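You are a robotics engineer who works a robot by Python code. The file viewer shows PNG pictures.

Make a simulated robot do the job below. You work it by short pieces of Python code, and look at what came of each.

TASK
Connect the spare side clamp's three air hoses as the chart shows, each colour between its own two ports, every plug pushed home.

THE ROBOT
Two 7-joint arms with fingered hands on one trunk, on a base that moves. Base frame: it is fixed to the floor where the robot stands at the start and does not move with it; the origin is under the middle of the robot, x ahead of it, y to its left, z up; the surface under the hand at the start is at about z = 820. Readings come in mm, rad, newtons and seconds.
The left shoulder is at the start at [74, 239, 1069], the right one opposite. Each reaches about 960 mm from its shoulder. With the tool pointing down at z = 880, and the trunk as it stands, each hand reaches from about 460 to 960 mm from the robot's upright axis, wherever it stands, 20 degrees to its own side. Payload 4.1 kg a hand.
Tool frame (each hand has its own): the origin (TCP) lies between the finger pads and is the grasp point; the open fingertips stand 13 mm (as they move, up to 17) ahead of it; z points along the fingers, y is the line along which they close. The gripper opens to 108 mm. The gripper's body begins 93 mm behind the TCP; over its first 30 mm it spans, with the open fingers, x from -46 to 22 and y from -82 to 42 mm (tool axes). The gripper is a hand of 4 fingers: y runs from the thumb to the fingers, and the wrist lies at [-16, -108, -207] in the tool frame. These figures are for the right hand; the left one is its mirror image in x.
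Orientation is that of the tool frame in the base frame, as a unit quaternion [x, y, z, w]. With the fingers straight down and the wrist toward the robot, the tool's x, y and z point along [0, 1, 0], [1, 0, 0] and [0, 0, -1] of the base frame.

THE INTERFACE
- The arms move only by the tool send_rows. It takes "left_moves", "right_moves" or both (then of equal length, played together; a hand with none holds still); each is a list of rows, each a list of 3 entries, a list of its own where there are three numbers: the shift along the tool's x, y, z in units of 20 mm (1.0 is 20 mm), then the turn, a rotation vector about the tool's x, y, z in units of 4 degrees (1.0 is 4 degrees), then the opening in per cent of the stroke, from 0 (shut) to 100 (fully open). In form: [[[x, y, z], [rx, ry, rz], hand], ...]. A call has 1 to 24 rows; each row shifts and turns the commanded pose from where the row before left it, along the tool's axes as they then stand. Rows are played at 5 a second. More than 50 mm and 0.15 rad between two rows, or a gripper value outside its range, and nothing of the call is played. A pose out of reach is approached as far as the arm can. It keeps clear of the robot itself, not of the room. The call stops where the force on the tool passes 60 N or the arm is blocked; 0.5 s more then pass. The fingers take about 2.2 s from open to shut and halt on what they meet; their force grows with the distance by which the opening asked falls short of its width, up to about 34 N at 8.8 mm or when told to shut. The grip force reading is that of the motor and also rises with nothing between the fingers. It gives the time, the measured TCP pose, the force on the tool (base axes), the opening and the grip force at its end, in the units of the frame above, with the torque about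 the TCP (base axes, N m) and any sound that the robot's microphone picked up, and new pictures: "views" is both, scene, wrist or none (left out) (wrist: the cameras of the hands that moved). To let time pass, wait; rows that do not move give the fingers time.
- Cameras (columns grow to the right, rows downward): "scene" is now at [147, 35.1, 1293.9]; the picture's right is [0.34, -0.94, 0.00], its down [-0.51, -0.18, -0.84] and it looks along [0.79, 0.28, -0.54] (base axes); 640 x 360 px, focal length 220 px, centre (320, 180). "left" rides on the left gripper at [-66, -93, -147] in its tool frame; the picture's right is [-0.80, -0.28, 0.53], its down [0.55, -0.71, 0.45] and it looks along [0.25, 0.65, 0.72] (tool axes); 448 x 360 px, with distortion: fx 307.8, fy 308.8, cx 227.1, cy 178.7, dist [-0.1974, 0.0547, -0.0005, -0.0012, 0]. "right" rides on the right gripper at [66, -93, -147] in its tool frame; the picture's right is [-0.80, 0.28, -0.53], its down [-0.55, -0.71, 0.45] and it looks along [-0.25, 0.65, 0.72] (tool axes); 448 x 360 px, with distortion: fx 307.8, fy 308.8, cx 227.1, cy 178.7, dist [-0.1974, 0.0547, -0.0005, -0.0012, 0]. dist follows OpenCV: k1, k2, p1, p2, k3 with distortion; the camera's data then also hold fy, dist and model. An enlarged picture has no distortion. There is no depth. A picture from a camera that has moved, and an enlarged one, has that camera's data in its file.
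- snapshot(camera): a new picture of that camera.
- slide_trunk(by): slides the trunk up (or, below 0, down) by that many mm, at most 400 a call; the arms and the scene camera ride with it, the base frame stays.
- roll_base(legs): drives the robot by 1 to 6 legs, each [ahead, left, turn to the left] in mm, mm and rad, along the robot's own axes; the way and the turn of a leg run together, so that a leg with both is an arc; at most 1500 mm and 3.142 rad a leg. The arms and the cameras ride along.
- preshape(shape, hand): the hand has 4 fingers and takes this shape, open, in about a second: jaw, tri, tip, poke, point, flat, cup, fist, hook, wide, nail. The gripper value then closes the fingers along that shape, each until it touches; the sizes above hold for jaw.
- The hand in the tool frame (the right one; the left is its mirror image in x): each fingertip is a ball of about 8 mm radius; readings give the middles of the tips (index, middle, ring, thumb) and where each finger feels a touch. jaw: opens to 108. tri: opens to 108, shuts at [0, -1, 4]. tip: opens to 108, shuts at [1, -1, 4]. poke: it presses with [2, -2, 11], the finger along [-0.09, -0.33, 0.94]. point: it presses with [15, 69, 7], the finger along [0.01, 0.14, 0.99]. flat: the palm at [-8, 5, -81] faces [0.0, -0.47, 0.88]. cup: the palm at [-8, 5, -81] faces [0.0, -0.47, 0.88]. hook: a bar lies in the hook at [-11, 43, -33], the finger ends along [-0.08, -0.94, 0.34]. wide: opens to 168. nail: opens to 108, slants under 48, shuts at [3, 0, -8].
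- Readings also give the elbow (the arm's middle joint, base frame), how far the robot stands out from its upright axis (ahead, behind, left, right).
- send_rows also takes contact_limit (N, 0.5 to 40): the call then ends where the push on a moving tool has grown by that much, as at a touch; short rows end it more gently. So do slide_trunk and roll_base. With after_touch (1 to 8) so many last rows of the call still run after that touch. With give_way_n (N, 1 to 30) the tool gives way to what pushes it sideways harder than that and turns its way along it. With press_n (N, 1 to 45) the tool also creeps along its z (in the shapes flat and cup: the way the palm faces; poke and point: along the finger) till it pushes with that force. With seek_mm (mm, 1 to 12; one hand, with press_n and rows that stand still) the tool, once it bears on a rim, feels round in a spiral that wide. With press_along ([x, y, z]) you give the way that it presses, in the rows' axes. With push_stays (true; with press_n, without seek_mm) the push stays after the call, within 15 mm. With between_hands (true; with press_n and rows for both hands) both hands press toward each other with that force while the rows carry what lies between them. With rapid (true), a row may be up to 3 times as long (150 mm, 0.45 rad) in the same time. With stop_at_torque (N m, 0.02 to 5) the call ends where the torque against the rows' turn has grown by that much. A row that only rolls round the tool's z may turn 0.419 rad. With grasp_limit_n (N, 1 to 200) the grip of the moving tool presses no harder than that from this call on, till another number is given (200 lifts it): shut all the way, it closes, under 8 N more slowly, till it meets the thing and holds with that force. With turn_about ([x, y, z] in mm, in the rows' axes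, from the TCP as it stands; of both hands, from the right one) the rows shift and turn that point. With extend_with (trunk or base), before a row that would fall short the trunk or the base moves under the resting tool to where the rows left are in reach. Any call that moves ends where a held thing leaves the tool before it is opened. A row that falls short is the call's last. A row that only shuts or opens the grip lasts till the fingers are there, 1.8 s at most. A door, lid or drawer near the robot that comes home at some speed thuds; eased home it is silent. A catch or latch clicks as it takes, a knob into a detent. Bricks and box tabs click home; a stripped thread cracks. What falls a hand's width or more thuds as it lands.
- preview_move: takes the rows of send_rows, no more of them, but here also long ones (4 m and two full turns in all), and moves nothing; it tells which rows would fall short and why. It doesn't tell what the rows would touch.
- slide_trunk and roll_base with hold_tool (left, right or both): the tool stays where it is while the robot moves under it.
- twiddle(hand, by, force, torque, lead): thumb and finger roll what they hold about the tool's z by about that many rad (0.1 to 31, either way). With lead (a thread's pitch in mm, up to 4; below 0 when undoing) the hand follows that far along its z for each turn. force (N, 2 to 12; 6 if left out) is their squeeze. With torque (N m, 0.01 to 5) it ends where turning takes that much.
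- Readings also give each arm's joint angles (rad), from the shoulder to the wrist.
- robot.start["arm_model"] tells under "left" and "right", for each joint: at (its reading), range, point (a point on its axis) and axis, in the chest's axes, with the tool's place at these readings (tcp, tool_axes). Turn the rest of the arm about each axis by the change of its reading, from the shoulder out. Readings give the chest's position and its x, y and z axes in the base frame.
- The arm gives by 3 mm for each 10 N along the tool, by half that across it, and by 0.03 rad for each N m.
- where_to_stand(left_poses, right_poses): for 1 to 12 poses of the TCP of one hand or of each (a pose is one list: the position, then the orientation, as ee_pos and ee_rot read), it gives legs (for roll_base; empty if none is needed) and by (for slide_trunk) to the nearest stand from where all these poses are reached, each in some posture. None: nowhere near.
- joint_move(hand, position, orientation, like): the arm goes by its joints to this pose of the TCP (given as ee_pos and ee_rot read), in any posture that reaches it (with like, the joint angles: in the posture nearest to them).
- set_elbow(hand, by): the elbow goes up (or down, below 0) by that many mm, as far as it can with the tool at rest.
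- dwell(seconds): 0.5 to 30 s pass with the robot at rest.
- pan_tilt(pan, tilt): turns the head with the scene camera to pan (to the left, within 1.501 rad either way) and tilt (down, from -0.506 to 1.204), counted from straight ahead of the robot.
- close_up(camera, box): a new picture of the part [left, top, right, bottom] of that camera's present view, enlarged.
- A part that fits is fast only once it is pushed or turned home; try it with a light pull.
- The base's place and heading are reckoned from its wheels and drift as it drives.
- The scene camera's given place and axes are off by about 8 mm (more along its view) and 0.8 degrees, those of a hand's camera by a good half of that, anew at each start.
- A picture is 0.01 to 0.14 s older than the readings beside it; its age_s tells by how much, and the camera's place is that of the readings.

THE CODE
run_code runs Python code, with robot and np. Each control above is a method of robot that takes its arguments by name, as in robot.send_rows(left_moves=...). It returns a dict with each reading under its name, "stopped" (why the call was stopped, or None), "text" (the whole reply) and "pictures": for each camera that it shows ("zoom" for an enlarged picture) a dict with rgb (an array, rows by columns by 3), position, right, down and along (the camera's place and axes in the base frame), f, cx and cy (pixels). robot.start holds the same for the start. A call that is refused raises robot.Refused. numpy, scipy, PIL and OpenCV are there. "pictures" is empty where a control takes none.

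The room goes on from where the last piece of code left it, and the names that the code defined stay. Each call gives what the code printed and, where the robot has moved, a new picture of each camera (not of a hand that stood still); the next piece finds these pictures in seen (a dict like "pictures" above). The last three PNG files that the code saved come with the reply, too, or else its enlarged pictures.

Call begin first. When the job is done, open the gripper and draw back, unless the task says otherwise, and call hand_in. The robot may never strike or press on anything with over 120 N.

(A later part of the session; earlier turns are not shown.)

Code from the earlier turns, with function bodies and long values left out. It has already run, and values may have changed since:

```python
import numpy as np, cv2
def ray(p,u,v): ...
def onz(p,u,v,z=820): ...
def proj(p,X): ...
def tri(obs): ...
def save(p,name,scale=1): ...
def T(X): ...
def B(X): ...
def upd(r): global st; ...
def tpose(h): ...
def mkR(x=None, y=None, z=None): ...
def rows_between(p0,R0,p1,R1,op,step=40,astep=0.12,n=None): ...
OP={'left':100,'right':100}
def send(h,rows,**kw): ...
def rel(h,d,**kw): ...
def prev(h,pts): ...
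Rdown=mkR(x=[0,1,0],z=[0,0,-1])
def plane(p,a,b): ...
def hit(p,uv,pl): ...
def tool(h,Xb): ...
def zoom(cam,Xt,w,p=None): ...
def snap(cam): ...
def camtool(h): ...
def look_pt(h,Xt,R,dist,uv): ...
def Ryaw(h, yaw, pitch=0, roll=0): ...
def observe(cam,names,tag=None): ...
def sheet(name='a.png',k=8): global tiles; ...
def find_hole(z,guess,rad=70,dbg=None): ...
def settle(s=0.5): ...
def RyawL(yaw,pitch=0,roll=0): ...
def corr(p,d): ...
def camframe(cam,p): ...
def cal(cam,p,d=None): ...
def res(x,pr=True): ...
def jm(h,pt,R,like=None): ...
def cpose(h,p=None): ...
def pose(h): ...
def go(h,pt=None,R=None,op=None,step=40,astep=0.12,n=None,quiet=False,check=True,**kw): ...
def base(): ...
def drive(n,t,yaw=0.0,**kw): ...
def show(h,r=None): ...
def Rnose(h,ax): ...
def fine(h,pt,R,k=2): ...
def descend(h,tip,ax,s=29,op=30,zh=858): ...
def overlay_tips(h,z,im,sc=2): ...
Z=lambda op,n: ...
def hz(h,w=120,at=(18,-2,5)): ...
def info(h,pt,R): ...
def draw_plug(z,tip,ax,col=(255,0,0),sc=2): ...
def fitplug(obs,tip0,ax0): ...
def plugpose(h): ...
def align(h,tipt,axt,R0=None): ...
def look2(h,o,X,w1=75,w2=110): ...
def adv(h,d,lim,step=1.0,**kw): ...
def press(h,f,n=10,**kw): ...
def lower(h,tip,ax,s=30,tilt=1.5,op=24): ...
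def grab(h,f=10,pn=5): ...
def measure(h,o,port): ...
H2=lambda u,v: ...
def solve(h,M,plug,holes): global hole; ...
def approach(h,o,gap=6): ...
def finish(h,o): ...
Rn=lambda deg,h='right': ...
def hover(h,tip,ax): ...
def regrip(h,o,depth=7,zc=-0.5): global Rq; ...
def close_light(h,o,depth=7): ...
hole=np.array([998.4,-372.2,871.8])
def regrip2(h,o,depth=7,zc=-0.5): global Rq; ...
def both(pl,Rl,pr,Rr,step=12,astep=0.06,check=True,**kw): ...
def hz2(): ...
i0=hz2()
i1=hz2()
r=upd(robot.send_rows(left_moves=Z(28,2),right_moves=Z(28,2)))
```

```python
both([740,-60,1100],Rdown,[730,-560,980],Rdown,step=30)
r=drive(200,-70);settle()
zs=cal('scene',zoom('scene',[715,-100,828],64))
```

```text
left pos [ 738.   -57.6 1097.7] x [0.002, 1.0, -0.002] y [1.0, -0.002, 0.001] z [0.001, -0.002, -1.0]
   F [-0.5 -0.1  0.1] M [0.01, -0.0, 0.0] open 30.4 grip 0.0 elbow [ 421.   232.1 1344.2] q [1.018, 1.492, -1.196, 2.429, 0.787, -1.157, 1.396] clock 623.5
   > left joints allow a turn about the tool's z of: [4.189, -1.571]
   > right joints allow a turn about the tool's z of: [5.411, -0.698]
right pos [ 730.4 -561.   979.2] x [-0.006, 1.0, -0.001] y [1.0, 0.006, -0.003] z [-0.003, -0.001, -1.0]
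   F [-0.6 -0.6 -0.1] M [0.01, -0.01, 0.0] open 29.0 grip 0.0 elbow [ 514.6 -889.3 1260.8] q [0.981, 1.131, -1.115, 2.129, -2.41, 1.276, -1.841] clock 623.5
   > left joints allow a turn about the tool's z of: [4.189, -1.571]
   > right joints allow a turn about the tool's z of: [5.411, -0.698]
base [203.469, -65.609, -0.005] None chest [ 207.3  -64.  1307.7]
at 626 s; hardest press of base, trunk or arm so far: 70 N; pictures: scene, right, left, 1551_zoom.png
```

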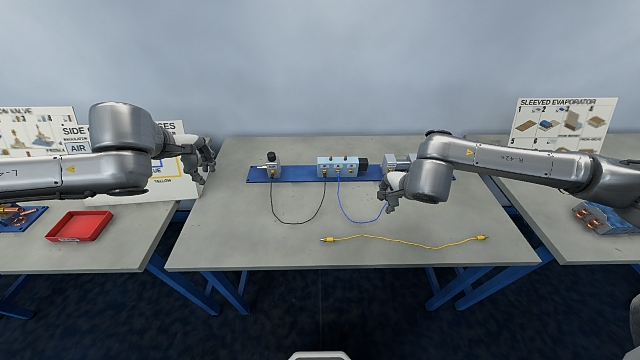

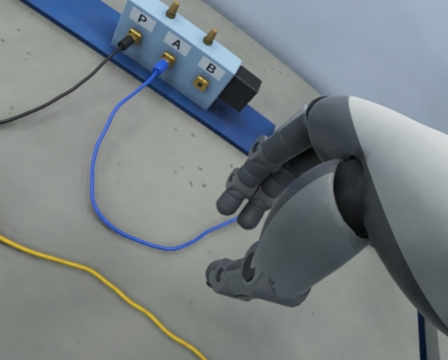

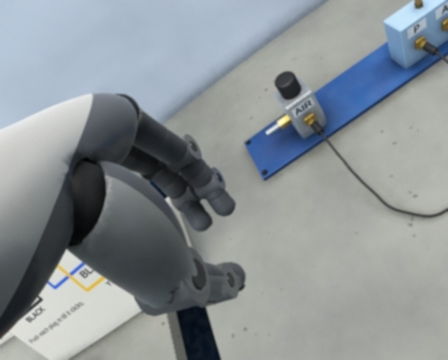

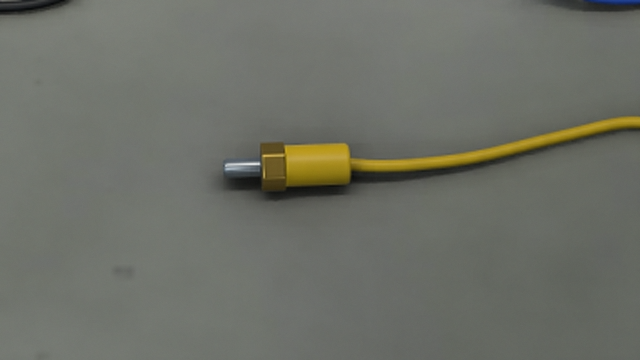

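```python
tip=T(onz(zs,224,168,829));rear=T(onz(zs,350,164,829));print(tip,rear,np.linalg.norm(tip-rear))
ax=(tip-rear)/np.linalg.norm(tip-rear);c=tip-ax*29
r=upd(robot.set_elbow(hand='right',by=100));show('right',r)
prev('right',[([c[0],c[1],905],Rnose('right',ax)),([c[0],c[1],833],Rnose('right',ax)),([780,-160,885],Rn(45)),([790,-205,885],Rn(0))])
z=hover('right',tip,ax)
```

```text
[708.6 -73.8 829. ] [ 709.8 -116.7  829. ] 42.95389620601055
right pos [ 745.2 -272.   977.8] x [-0.001, 1.0, 0.0] y [1.0, 0.001, 0.0] z [0.0, 0.0, -1.0]
   F [-0.1  0.6  0.1] M [-0.0, 0.02, 0.02] open 29.0 grip 0.0 elbow [ 566.9 -566.1 1366. ] q [1.412, 1.134, -1.665, 2.126, -2.409, 1.077, -1.531] clock 627.8
every row is in reach
right fingertips at the last pose, as now bent (base frame): [[825.0, 94.0, 880.0], [808.0, 88.0, 880.0], [779.0, 109.0, 945.0], [797.0, 134.0, 882.0]]
right pos [ 708.  -102.8  866.3] x [-0.029, 1.0, 0.003] y [1.0, 0.029, -0.002] z [-0.002, 0.003, -1.0]
   F [ 0.2 -0.4  0.6] M [-0.01, 0.01, 0.01] open 30.4 grip 0.0 elbow [ 649.9 -410.6 1233. ] q [1.25, 0.59, -1.651, 1.937, -2.618, 1.34, -1.299] clock 631.6
   > right joints allow a turn about the tool's z of: [5.76, -2.618]
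at 632 s; hardest press of base, trunk or arm so far: 70 N; pictures: scene, right, a.png
```

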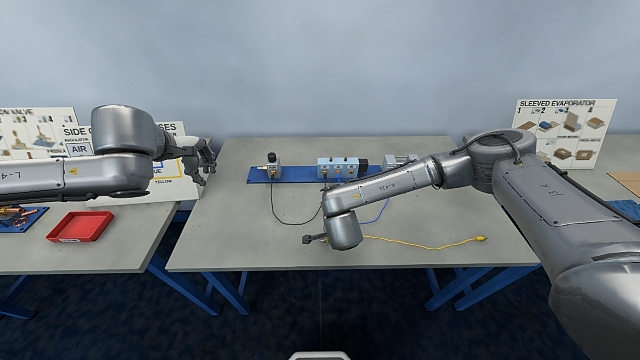

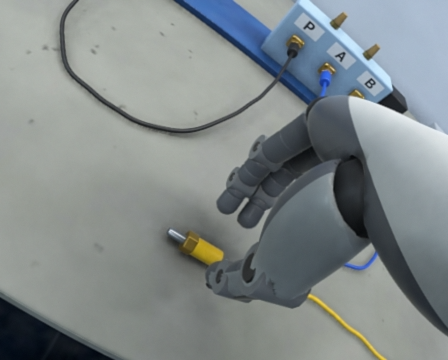

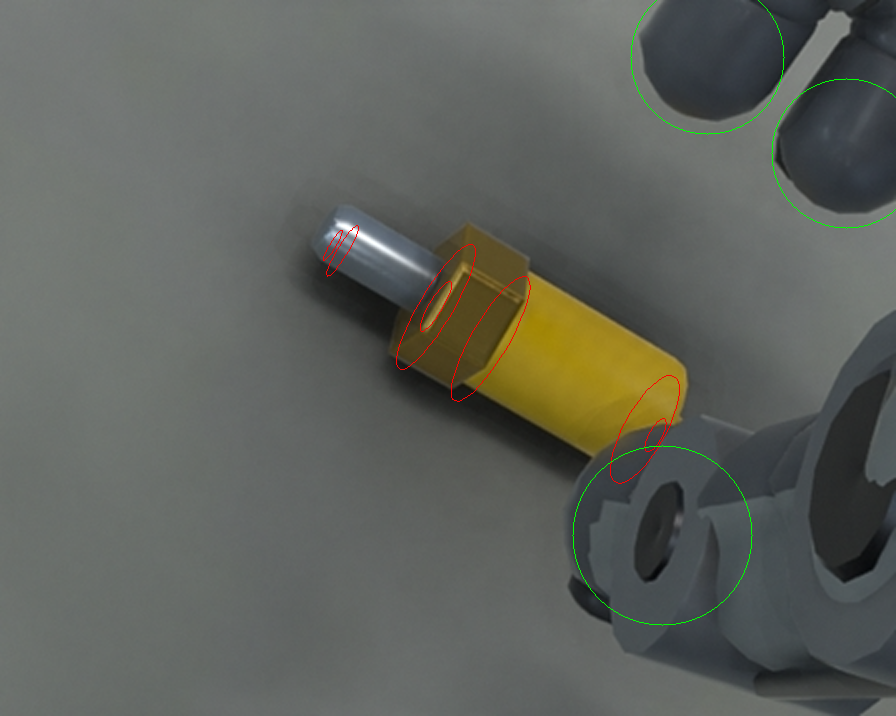

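```python
tip=T(onz(z,*H2(326,229),829));rear=T(onz(z,*H2(655,415),829));print(tip,rear,np.linalg.norm(tip-rear))
ax=(tip-rear)/np.linalg.norm(tip-rear)
z=lower('right',tip,ax,s=29.5,tilt=0.7)
```

```text
[709.7 -72.4 829. ] [ 711.8 -114.9  829. ] 42.60951092466365
right pos [ 712.4 -103.1  833.7] x [-0.051, 0.999, -0.001] y [0.999, 0.051, -0.009] z [-0.009, -0.001, -1.0]
   F [-0.1 -0.4  0.2] M [-0.0, -0.01, 0.0] open 26.3 grip 0.1 elbow [ 644.2 -407.  1214. ] q [1.211, 0.564, -1.679, 1.866, -2.658, 1.278, -1.316] clock 636.1
   STOPPED stopped in row 8 (right hand): the force on the tool changed by as much as was asked; the commanded pose now l
   > right joints allow a turn about the tool's z of: [5.76, -2.443]
tip in tool [30.8 -1.   4.6]
at 636 s; hardest press of base, trunk or arm so far: 70 N; pictures: scene, right, a.png
```

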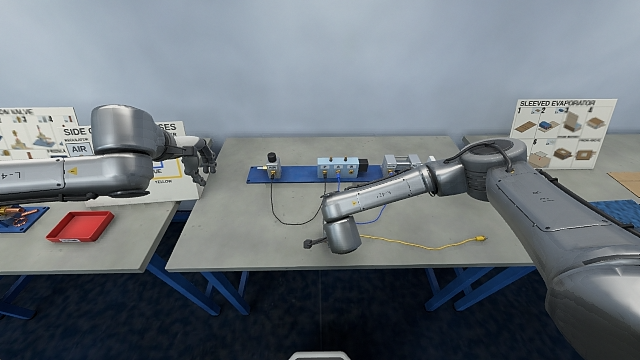

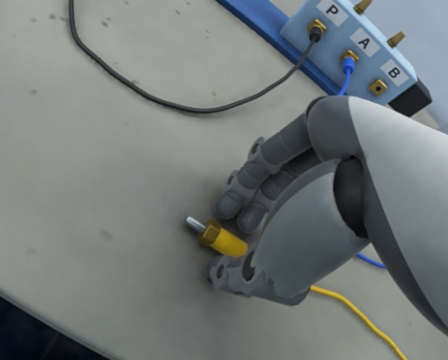

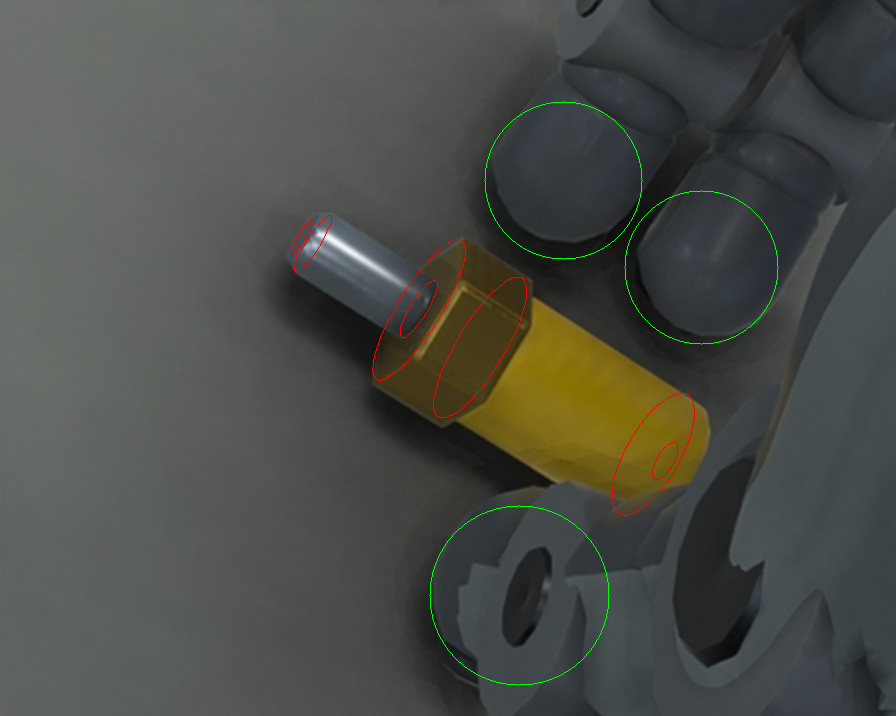

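```python
grab('right',f=9,pn=6)
```

```text
right pos [ 712.7 -102.4  833.4] x [-0.05, 0.999, 0.001] y [0.999, 0.05, -0.007] z [-0.007, 0.0, -1.0]
   F [ 0.4 -0.7  7.6] M [0.07, -0.03, -0.08] open 26.9 grip 0.2 elbow [ 644.2 -407.  1214. ] q [1.211, 0.562, -1.679, 1.862, -2.658, 1.276, -1.316] clock 637.2
   > right_mean force: [0.0, -0.33, 5.15]
   > right_touch: [[11.5, 20.5, 13.3], -, -, [3.0, -25.2, 13.2]]
   > right joints allow a turn about the tool's z of: [5.76, -2.443]
right pos [ 711.8 -101.9  833.5] x [-0.047, 0.999, 0.002] y [0.999, 0.047, -0.013] z [-0.013, 0.001, -1.0]
   F [1.7 0.6 6.2] M [0.07, -0.07, 0.02] open 10.5 grip 9.2 elbow [ 644.2 -407.  1214. ] q [1.211, 0.562, -1.677, 1.861, -2.653, 1.274, -1.318] clock 639.3
   > right_mean force: [1.49, 0.45, 5.69]
   > right_touch: [[7.9, 10.4, 9.4], [-10.1, 4.6, 4.3], -, [1.1, -8.4, 4.7]]
   > right joints allow a turn about the tool's z of: [5.76, -2.443]
[[10.3, 10.5, 4.6], [-8.9, 11.4, 4.3], [-26.6, -6.0, -68.7], [1.3, -13.5, 3.9]]
right pos [ 712.6 -101.1  847. ] x [-0.047, 0.999, 0.003] y [0.999, 0.047, -0.013] z [-0.013, 0.003, -1.0]
   F [ 0.7 -0.4  0. ] M [-0.01, 0.0, 0.02] open 10.5 grip 9.0 elbow [ 645.7 -411.9 1225.6] q [1.23, 0.574, -1.669, 1.885, -2.632, 1.288, -1.319] clock 642.3
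   > right_mean force: [0.13, -0.07, -0.25]
   > right_touch: [[10.1, 4.9, 7.4], [-10.9, 5.2, 4.7], -, [0.1, -7.4, 3.4]]
[[10.3, 10.5, 4.6], [-8.9, 11.4, 4.3], [-27.1, -4.1, -71.5], [1.3, -13.5, 3.9]]
at 642 s; hardest press of base, trunk or arm so far: 70 N; pictures: scene, right, a.png
```

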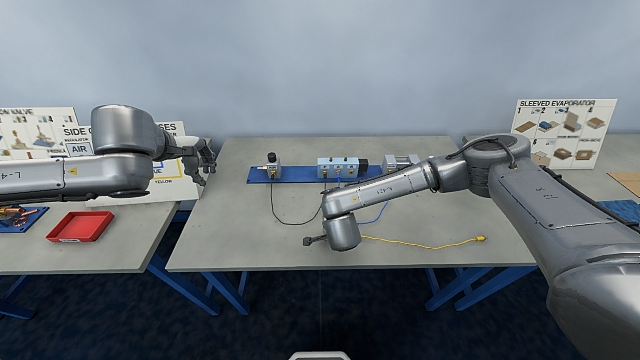

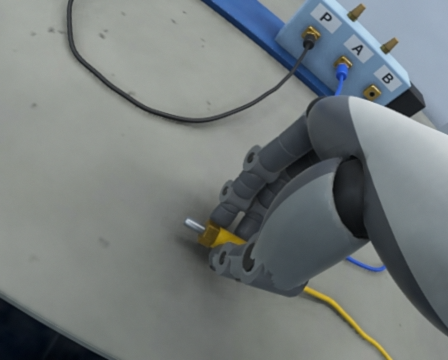

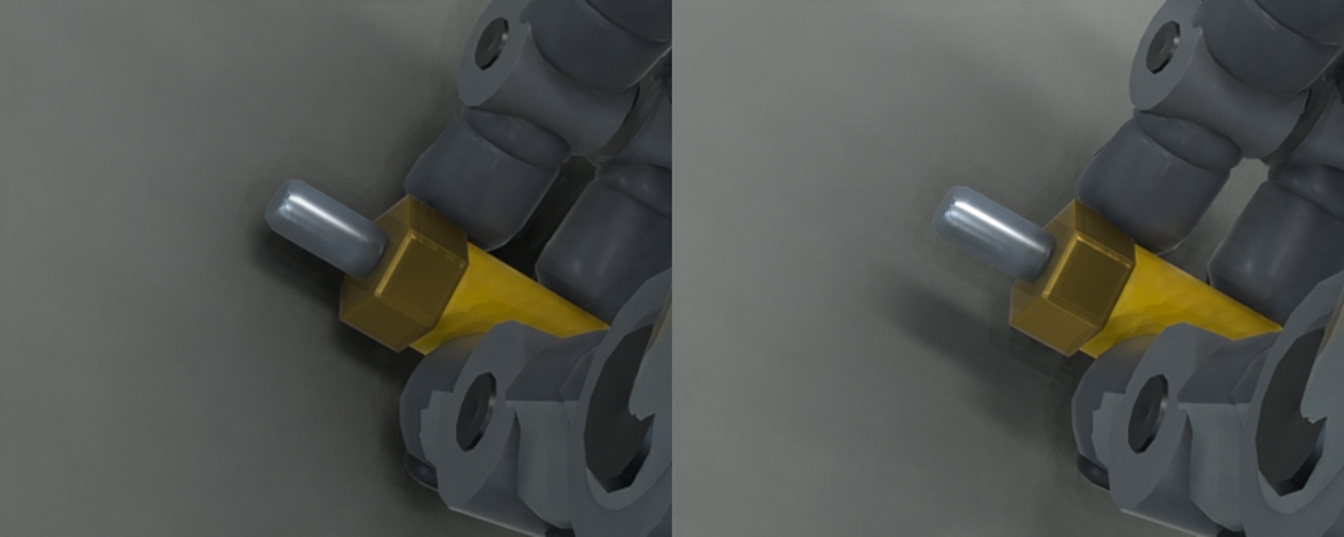

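```python
go('right',[745,-160,915],Rn(45),step=12,astep=0.08,quiet=True)
go('right',[775,-205,925],Rn(0),step=12,astep=0.08,quiet=True)
r=drive(332,-72)
Rv=Ryaw('left',-50,-12);pv=look_pt('left',[972,-206,876],Rv,480,(320,130))
r=both(pv,Rv,[908,-206,884],Rn(0),step=25,astep=0.1);settle()
M=measure('right','left','B')
```

```text
base [331.428, -73.06, 0.008] None chest [ 336.   -70.8 1302.9]
left pos [ 886.9   53.9 1046.9] x [0.767, 0.642, -0.002] y [0.628, -0.75, 0.206] z [0.131, -0.159, -0.978]
   F [ 1.3 -0.3 -0.2] M [0.03, 0.01, -0.01] open 30.4 grip 0.1 elbow [ 635.3  478.3 1269.6] q [0.991, 1.21, -1.302, 2.314, 0.661, -0.648, 0.799] clock 652.0
   > left joints allow a turn about the tool's z of: [0.349, -2.094]
   > right joints allow a turn about the tool's z of: [3.665, -3.84]
right pos [ 909.6 -206.4  883.9] x [1.0, -0.003, -0.004] y [-0.003, -1.0, -0.003] z [-0.004, 0.003, -1.0]
   F [ 1.3  0.5 -0.7] M [0.01, -0.02, 0.01] open 8.0 grip 9.4 elbow [ 797.3 -375.1 1255.4] q [1.354, 0.504, -1.665, 1.347, -1.88, 1.709, -0.391] clock 652.0
   > right_touch: [[8.3, 5.8, 7.1], [-8.2, 4.6, 5.6], -, [-0.1, -7.1, 4.7]]
   > left joints allow a turn about the tool's z of: [0.349, -2.094]
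   > right joints allow a turn about the tool's z of: [3.665, -3.84]
at 653 s; hardest press of base, trunk or arm so far: 70 N; pictures: scene, right, left, a.png, b.png
```

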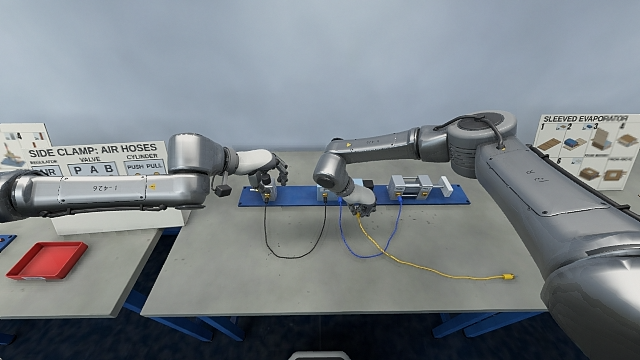

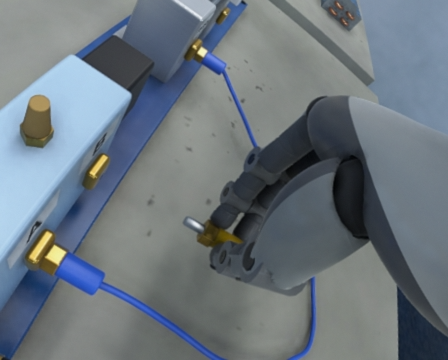

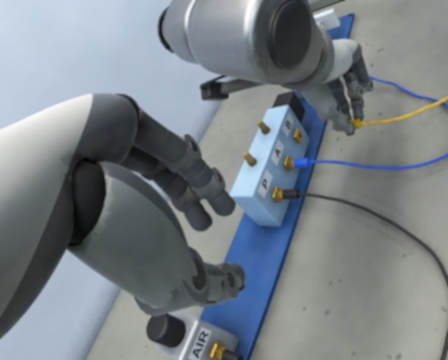

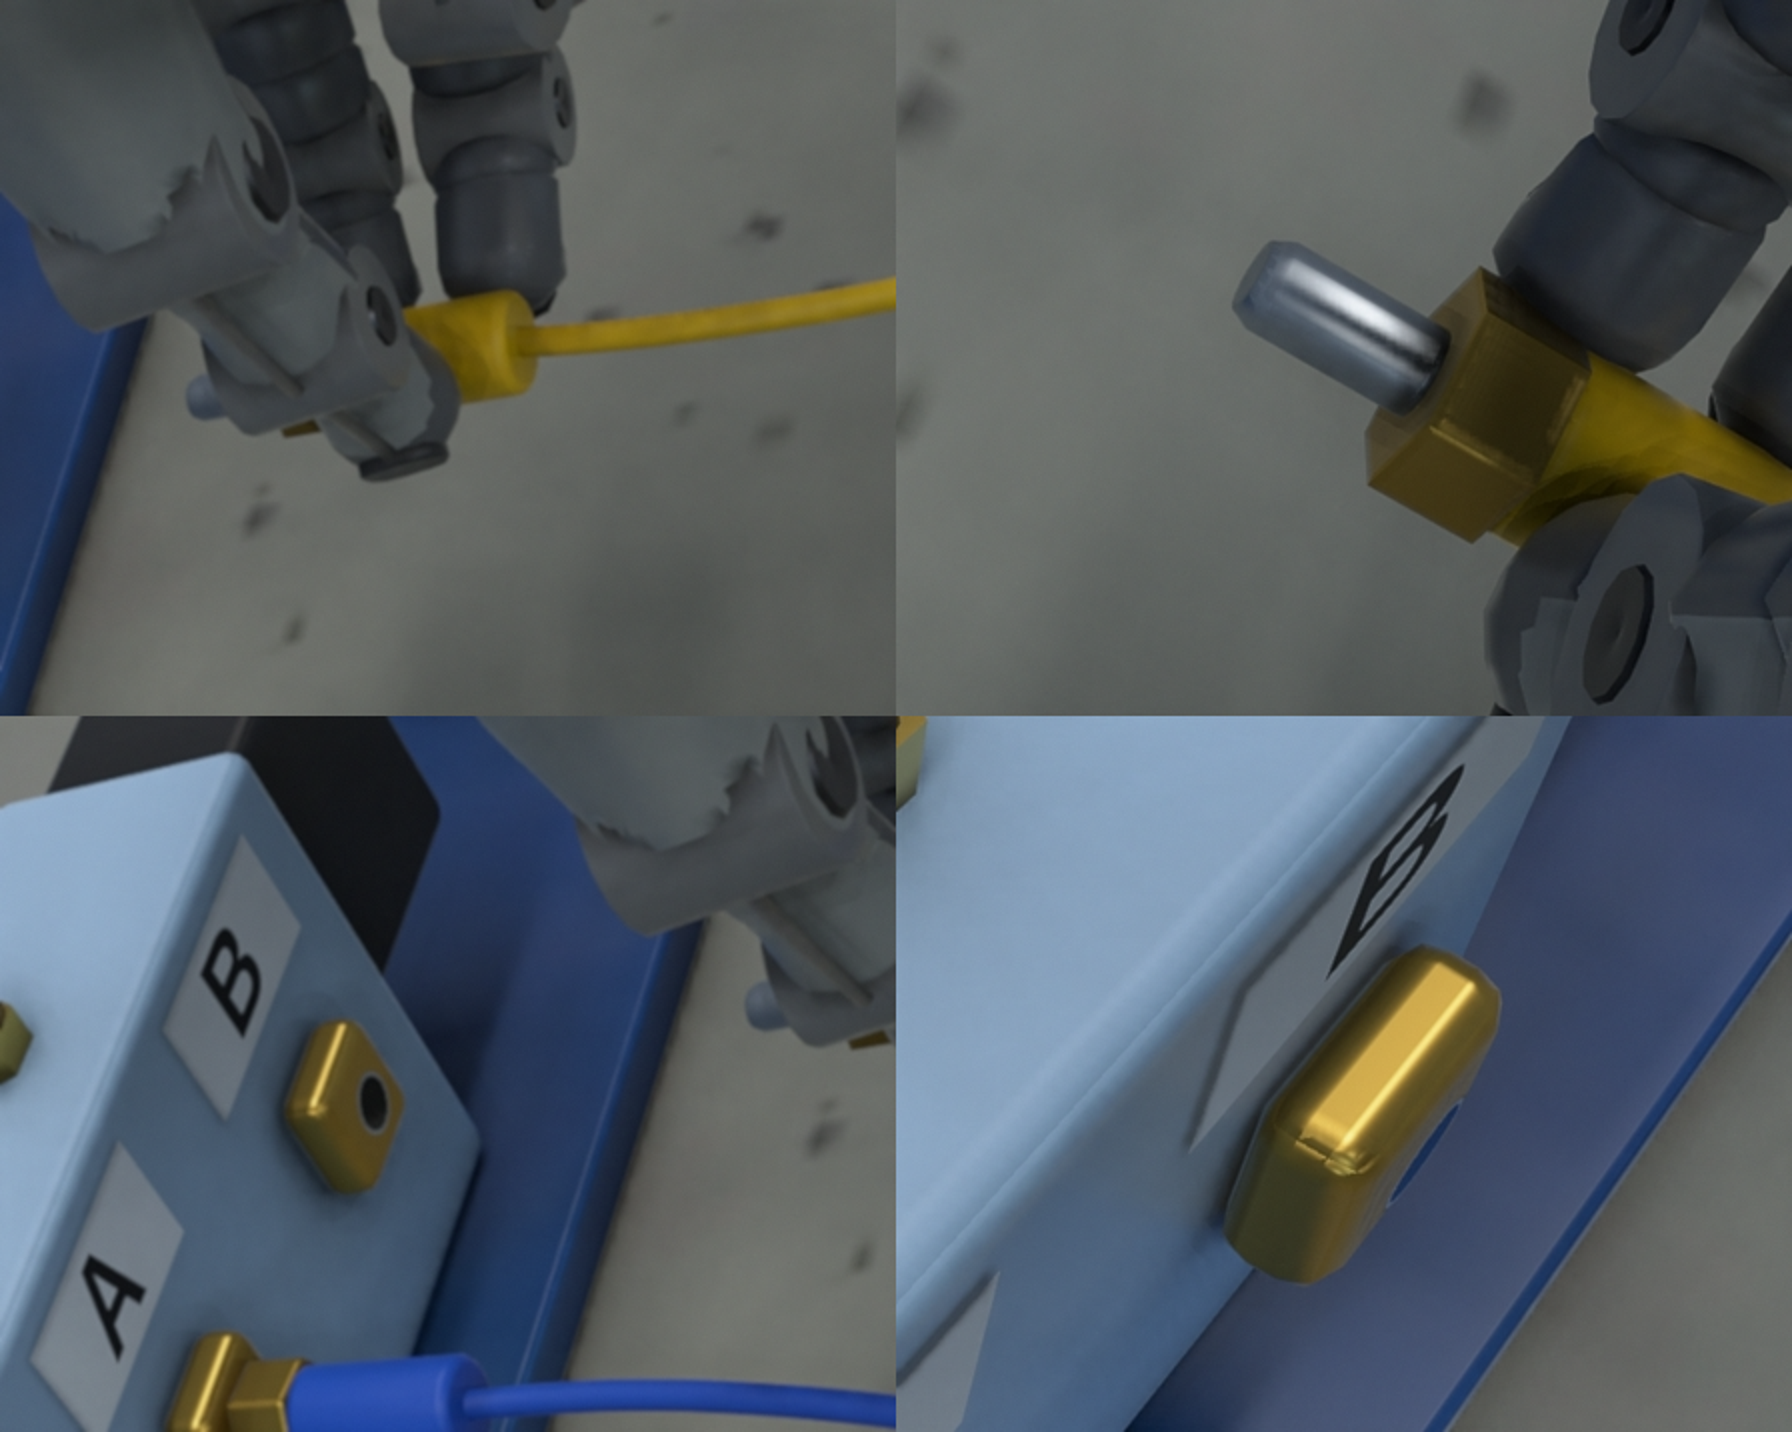

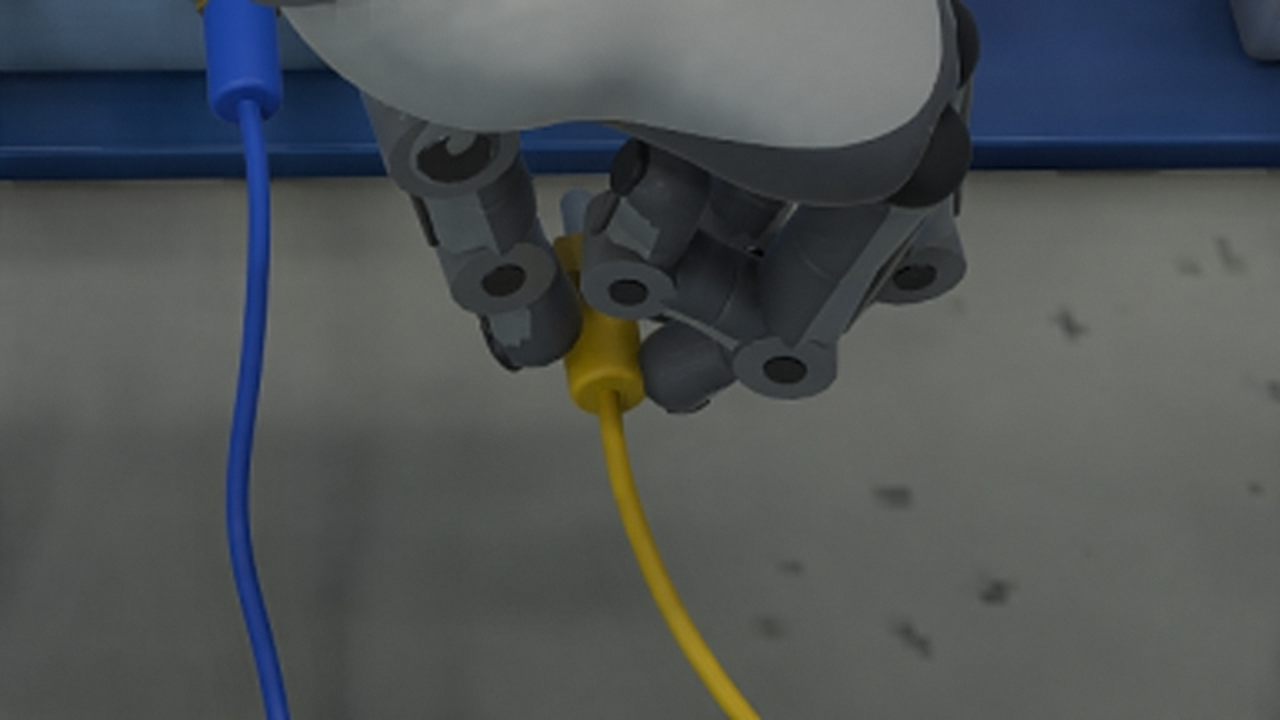

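```python
solve('right',M,[('o',0,(194,399)),('o',42,(519,342)),('h',0,(360,275)),('h',12,(526,370)),('s',0,(577,198)),('s',42,(608,394))],[('op',(373,387)),('hp',(530,437))])
N=np.array([1,0.008,0])
a,b=approach('right','left')
```

```text
hole [ 995.2 -203.3  873.6] [0.7 0.7] [array([ 996.3, -205.9,  872. ]), array([ 995.7, -203.5,  872. ])]
tip [ 939.7 -205.1  878.3] tool [30.  -1.4  5.6] [1.0, -0.016, 0.019] res [-0.  -0.   0.7 -0.5  0.4  0.7 -0.1  0.2 -0.3 -0.  -0.   0.3 -0.1 -0.   0.  -0. ]
err [-0.7 -0.8  0.7]
right pos [ 958.6 -205.6  877.7] x [1.0, -0.011, 0.023] y [-0.011, -1.0, 0.003] z [0.023, -0.003, -1.0]
   F [-0.4 -0.1 -0.4] M [0.02, 0.02, 0.01] open 8.2 grip 9.0 elbow [ 799.1 -351.6 1251.1] q [1.358, 0.445, -1.665, 1.15, -1.902, 1.667, -0.503] clock 657.8
   > right_touch: [[9.7, 5.5, 5.6], [-9.1, 5.0, 6.1], -, [0.3, -7.9, 4.8]]
   > right joints allow a turn about the tool's z of: [3.84, -3.665]
   tip-hole [-6.4 -1.3 -0.8] ax [1.0, 0.005, 0.004]
at 658 s; hardest press of base, trunk or arm so far: 70 N; pictures: scene, right, a.png
```

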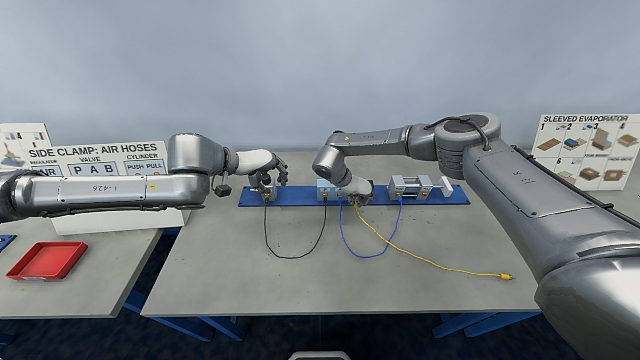

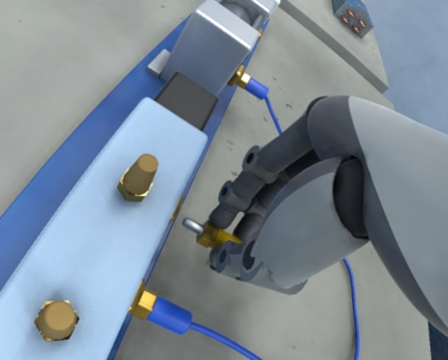

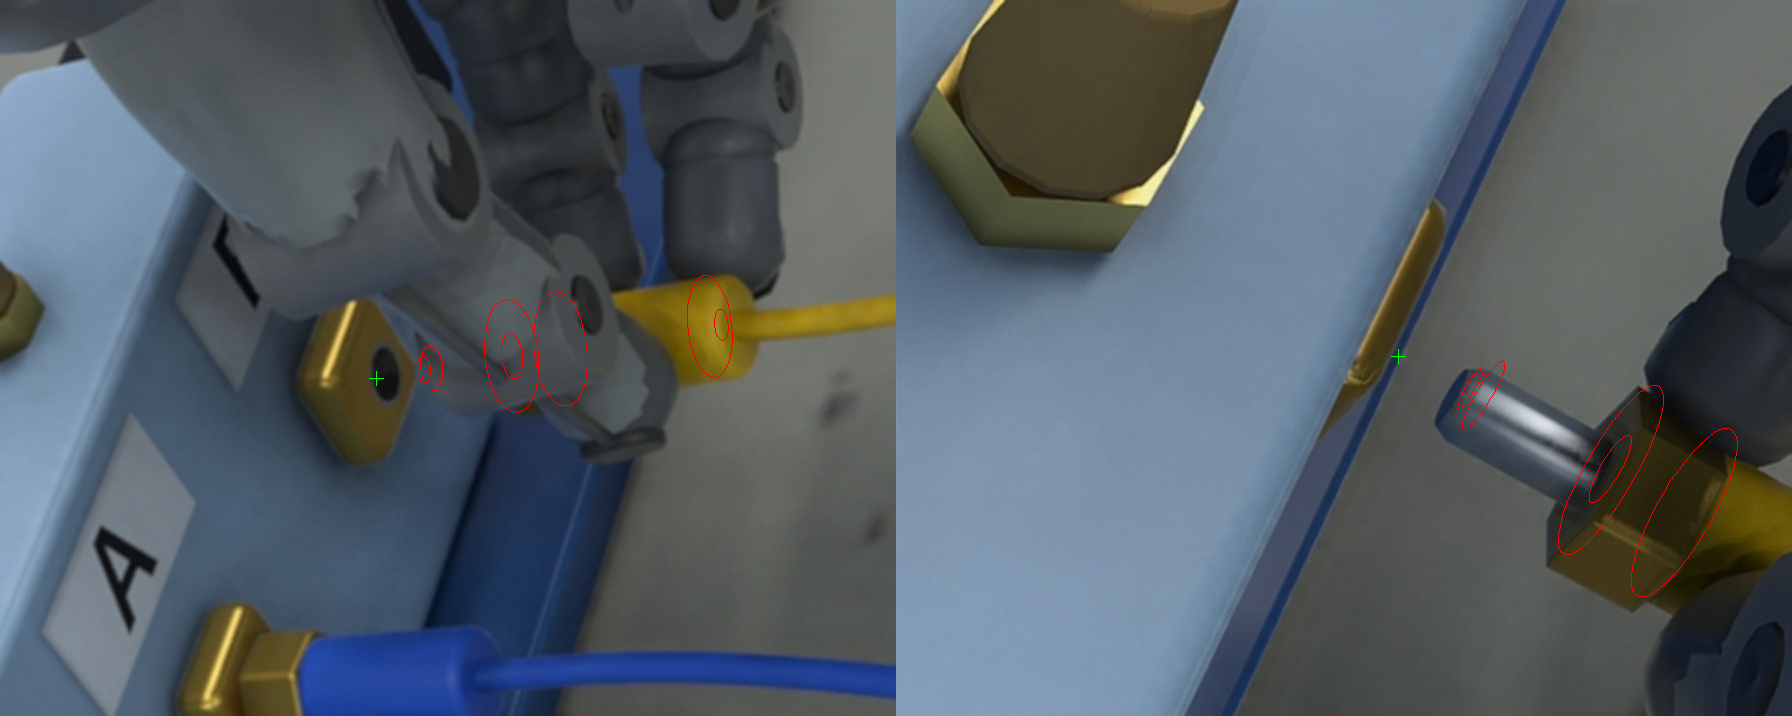

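```python
r=adv('right',N*16,4)
a,b=look2('right','left',hole)
```

```text
right pos [ 966.6 -204.8  878. ] x [1.0, -0.011, 0.022] y [-0.011, -1.0, 0.004] z [0.022, -0.005, -1.0]
   F [-1.8 -0.4  0. ] M [0.0, 0.01, 0.0] open 8.9 grip 9.4 elbow [ 795.8 -349.3 1250. ] q [1.36, 0.436, -1.663, 1.115, -1.902, 1.662, -0.529] clock 660.4
   STOPPED stopped in row 10 (right hand): the force on the tool changed by as much as was asked; the commanded pose now 
   > right_touch: [[9.6, 5.8, 6.0], [-9.4, 4.3, 5.1], -, [-0.2, -7.8, 5.0]]
   > right joints allow a turn about the tool's z of: [3.84, -3.665]
   tip-hole [ 1.6 -0.4 -0.5] ax [1.0, 0.005, 0.003]
at 660 s; hardest press of base, trunk or arm so far: 70 N; pictures: scene, right, a.png
```

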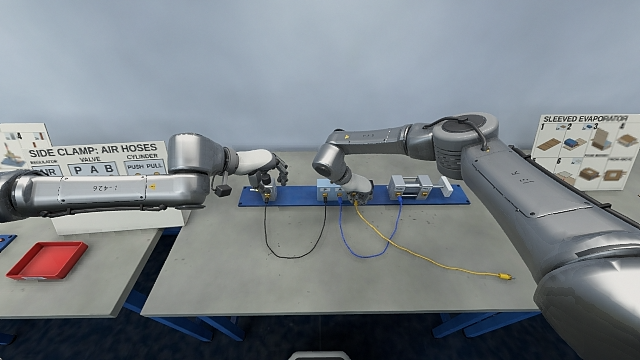

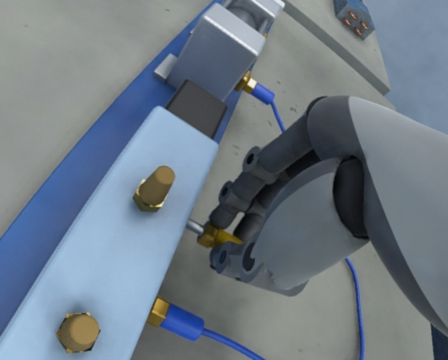

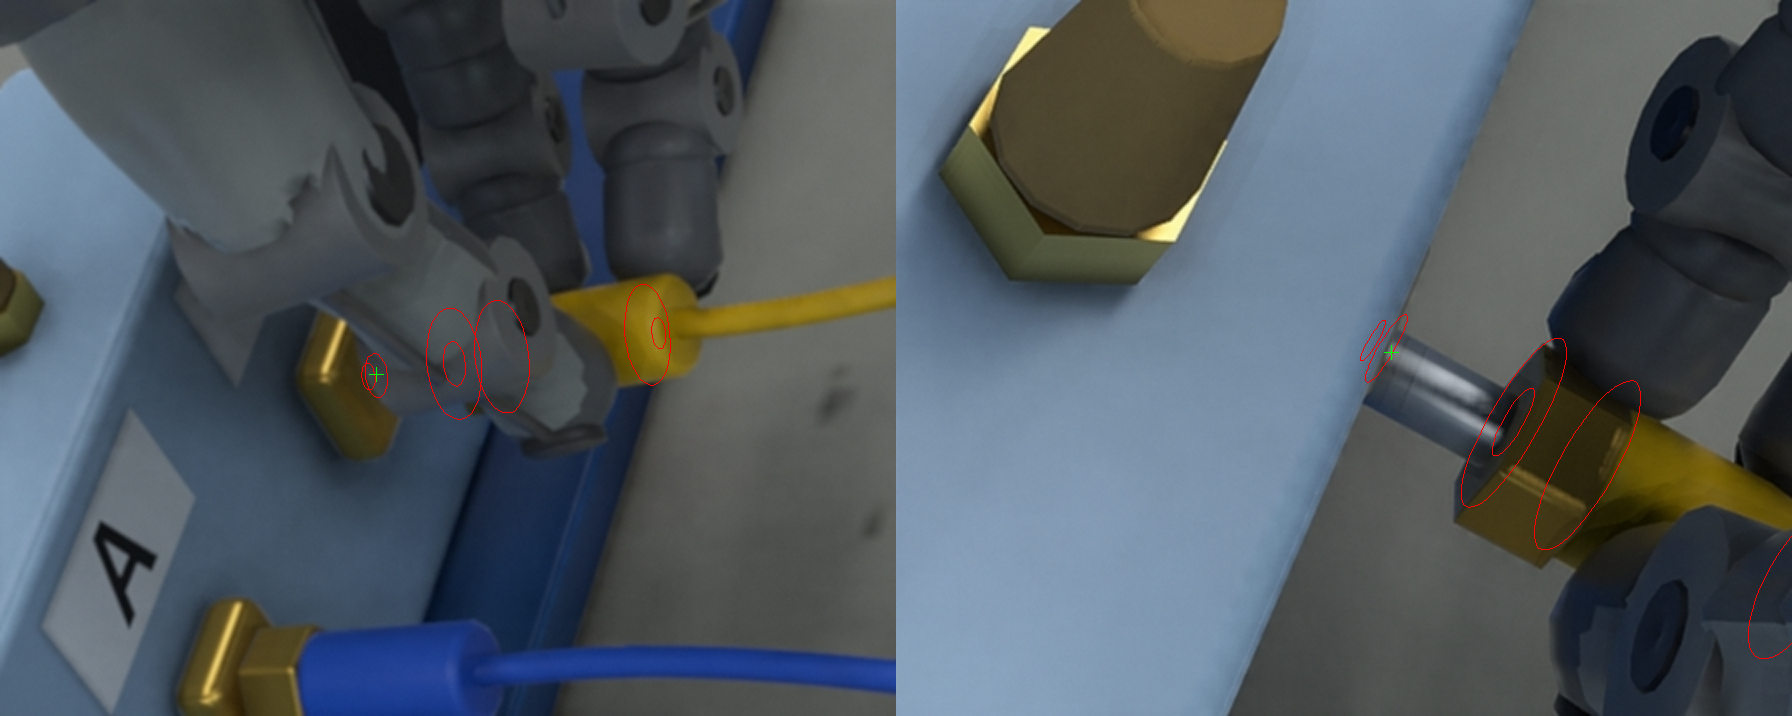

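```python
hole=np.array([995.6,-204.5,872.2])
r=adv('right',-N*3,None,step=1.5)
r=adv('right',[0,-1.3,-1.6],None,step=1)
r=adv('right',N*11,4)
a,b=look2('right','left',hole)
```

```text
right pos [ 963.1 -205.1  879.4] x [1.0, -0.011, 0.021] y [-0.011, -1.0, 0.005] z [0.021, -0.006, -1.0]
   F [-0.  -0.9 -0.1] M [-0.01, 0.0, -0.03] open 9.9 grip 8.5 elbow [ 796.1 -348.3 1252.7] q [1.36, 0.44, -1.665, 1.127, -1.902, 1.663, -0.52] clock 661.5
   > right_touch: [[10.0, 5.3, 6.2], [-9.1, 4.8, 5.1], -, [0.0, -6.6, 4.8]]
   > right joints allow a turn about the tool's z of: [3.84, -3.665]
   tip-hole [-2.3  0.4  2.3] ax [1.0, 0.005, 0.002]
right pos [ 962.7 -205.7  877.4] x [1.0, -0.012, 0.024] y [-0.012, -1.0, 0.003] z [0.024, -0.003, -1.0]
   F [-0.1  0.3  0.3] M [0.01, 0.02, -0.04] open 9.1 grip 9.2 elbow [ 799.1 -352.2 1250.2] q [1.358, 0.442, -1.665, 1.131, -1.902, 1.662, -0.517] clock 662.6
   > right_touch: [[10.0, 5.2, 6.5], [-9.3, 5.3, 4.7], -, [-0.5, -6.9, 4.9]]
   > right joints allow a turn about the tool's z of: [3.84, -3.665]
   tip-hole [-2.7 -0.3  0.4] ax [1.0, 0.004, 0.005]
right pos [ 967.3 -206.   877.2] x [1.0, -0.011, 0.022] y [-0.011, -1.0, 0.004] z [0.022, -0.004, -1.0]
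   F [-2.1 -0.6  0.3] M [0.02, -0.01, 0.04] open 8.7 grip 8.8 elbow [ 797.6 -347.6 1248.1] q [1.358, 0.436, -1.665, 1.114, -1.902, 1.66, -0.531] clock 664.5
   STOPPED stopped in row 7 (right hand): the force on the tool changed by as much as was asked; the commanded pose now l
   > right_touch: [[10.0, 5.2, 5.8], [-8.5, 5.0, 5.1], -, [-1.0, -7.4, 4.8]]
   > right joints allow a turn about the tool's z of: [3.84, -3.665]
   tip-hole [ 1.9 -0.5  0. ] ax [1.0, 0.005, 0.002]
at 664 s; hardest press of base, trunk or arm so far: 70 N; pictures: scene, a.png
```

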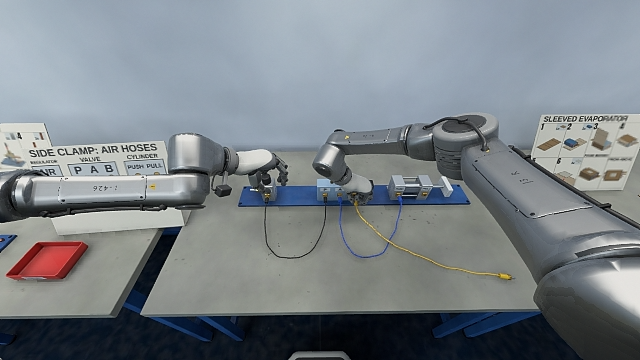

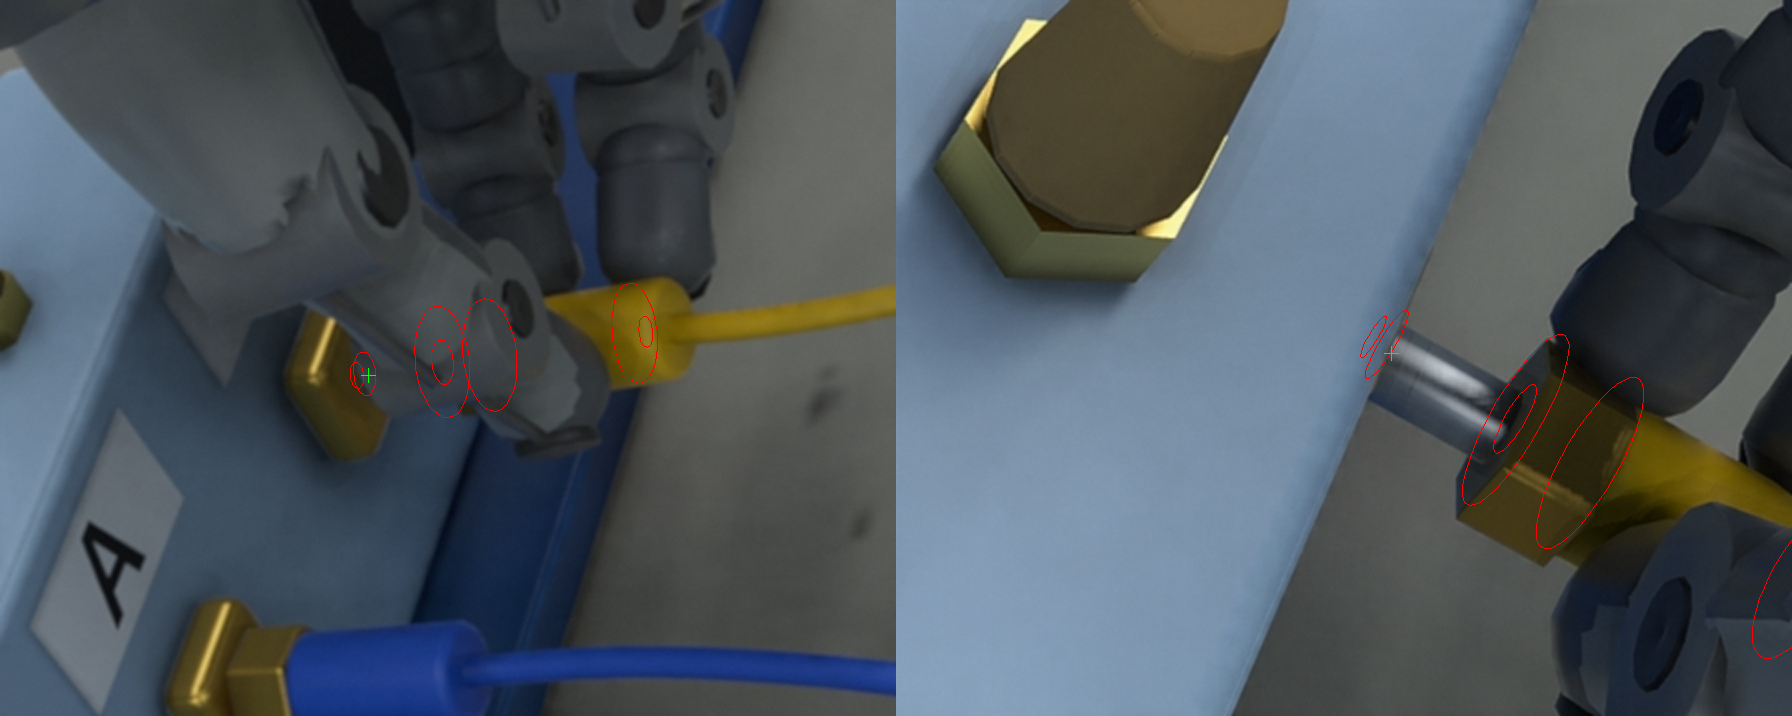

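```python
r=adv('right',-N*12,None,step=3);settle()
zs=cal('scene',zoom('scene',hole-N*15,64))
t,ax=plugpose('right');im=draw_plug(zs,t,ax);u=(proj(zs,B(hole))+0.5)*2;cv2.drawMarker(im,(int(u[0]),int(u[1])),(0,255,0),cv2.MARKER_CROSS,14,1);save(im,'b.png')
a,b=look2('right','left',hole)
```

```text
right pos [ 954.6 -206.1  876.1] x [1.0, -0.012, 0.016] y [-0.012, -1.0, 0.005] z [0.016, -0.005, -1.0]
   F [-0.7  0.1  0.1] M [0.01, -0.01, -0.02] open 9.0 grip 9.1 elbow [ 798.4 -353.8 1247.4] q [1.356, 0.447, -1.669, 1.157, -1.897, 1.67, -0.501] clock 666.0
   > right_touch: [[10.0, 5.0, 5.8], [-8.5, 4.8, 4.2], -, [-0.3, -7.2, 4.7]]
   > right joints allow a turn about the tool's z of: [3.84, -3.665]
   tip-hole [-10.9  -0.7  -1.2] ax [1.0, 0.004, -0.004]
at 666 s; hardest press of base, trunk or arm so far: 70 N; pictures: scene, right, b.png, a.png
```

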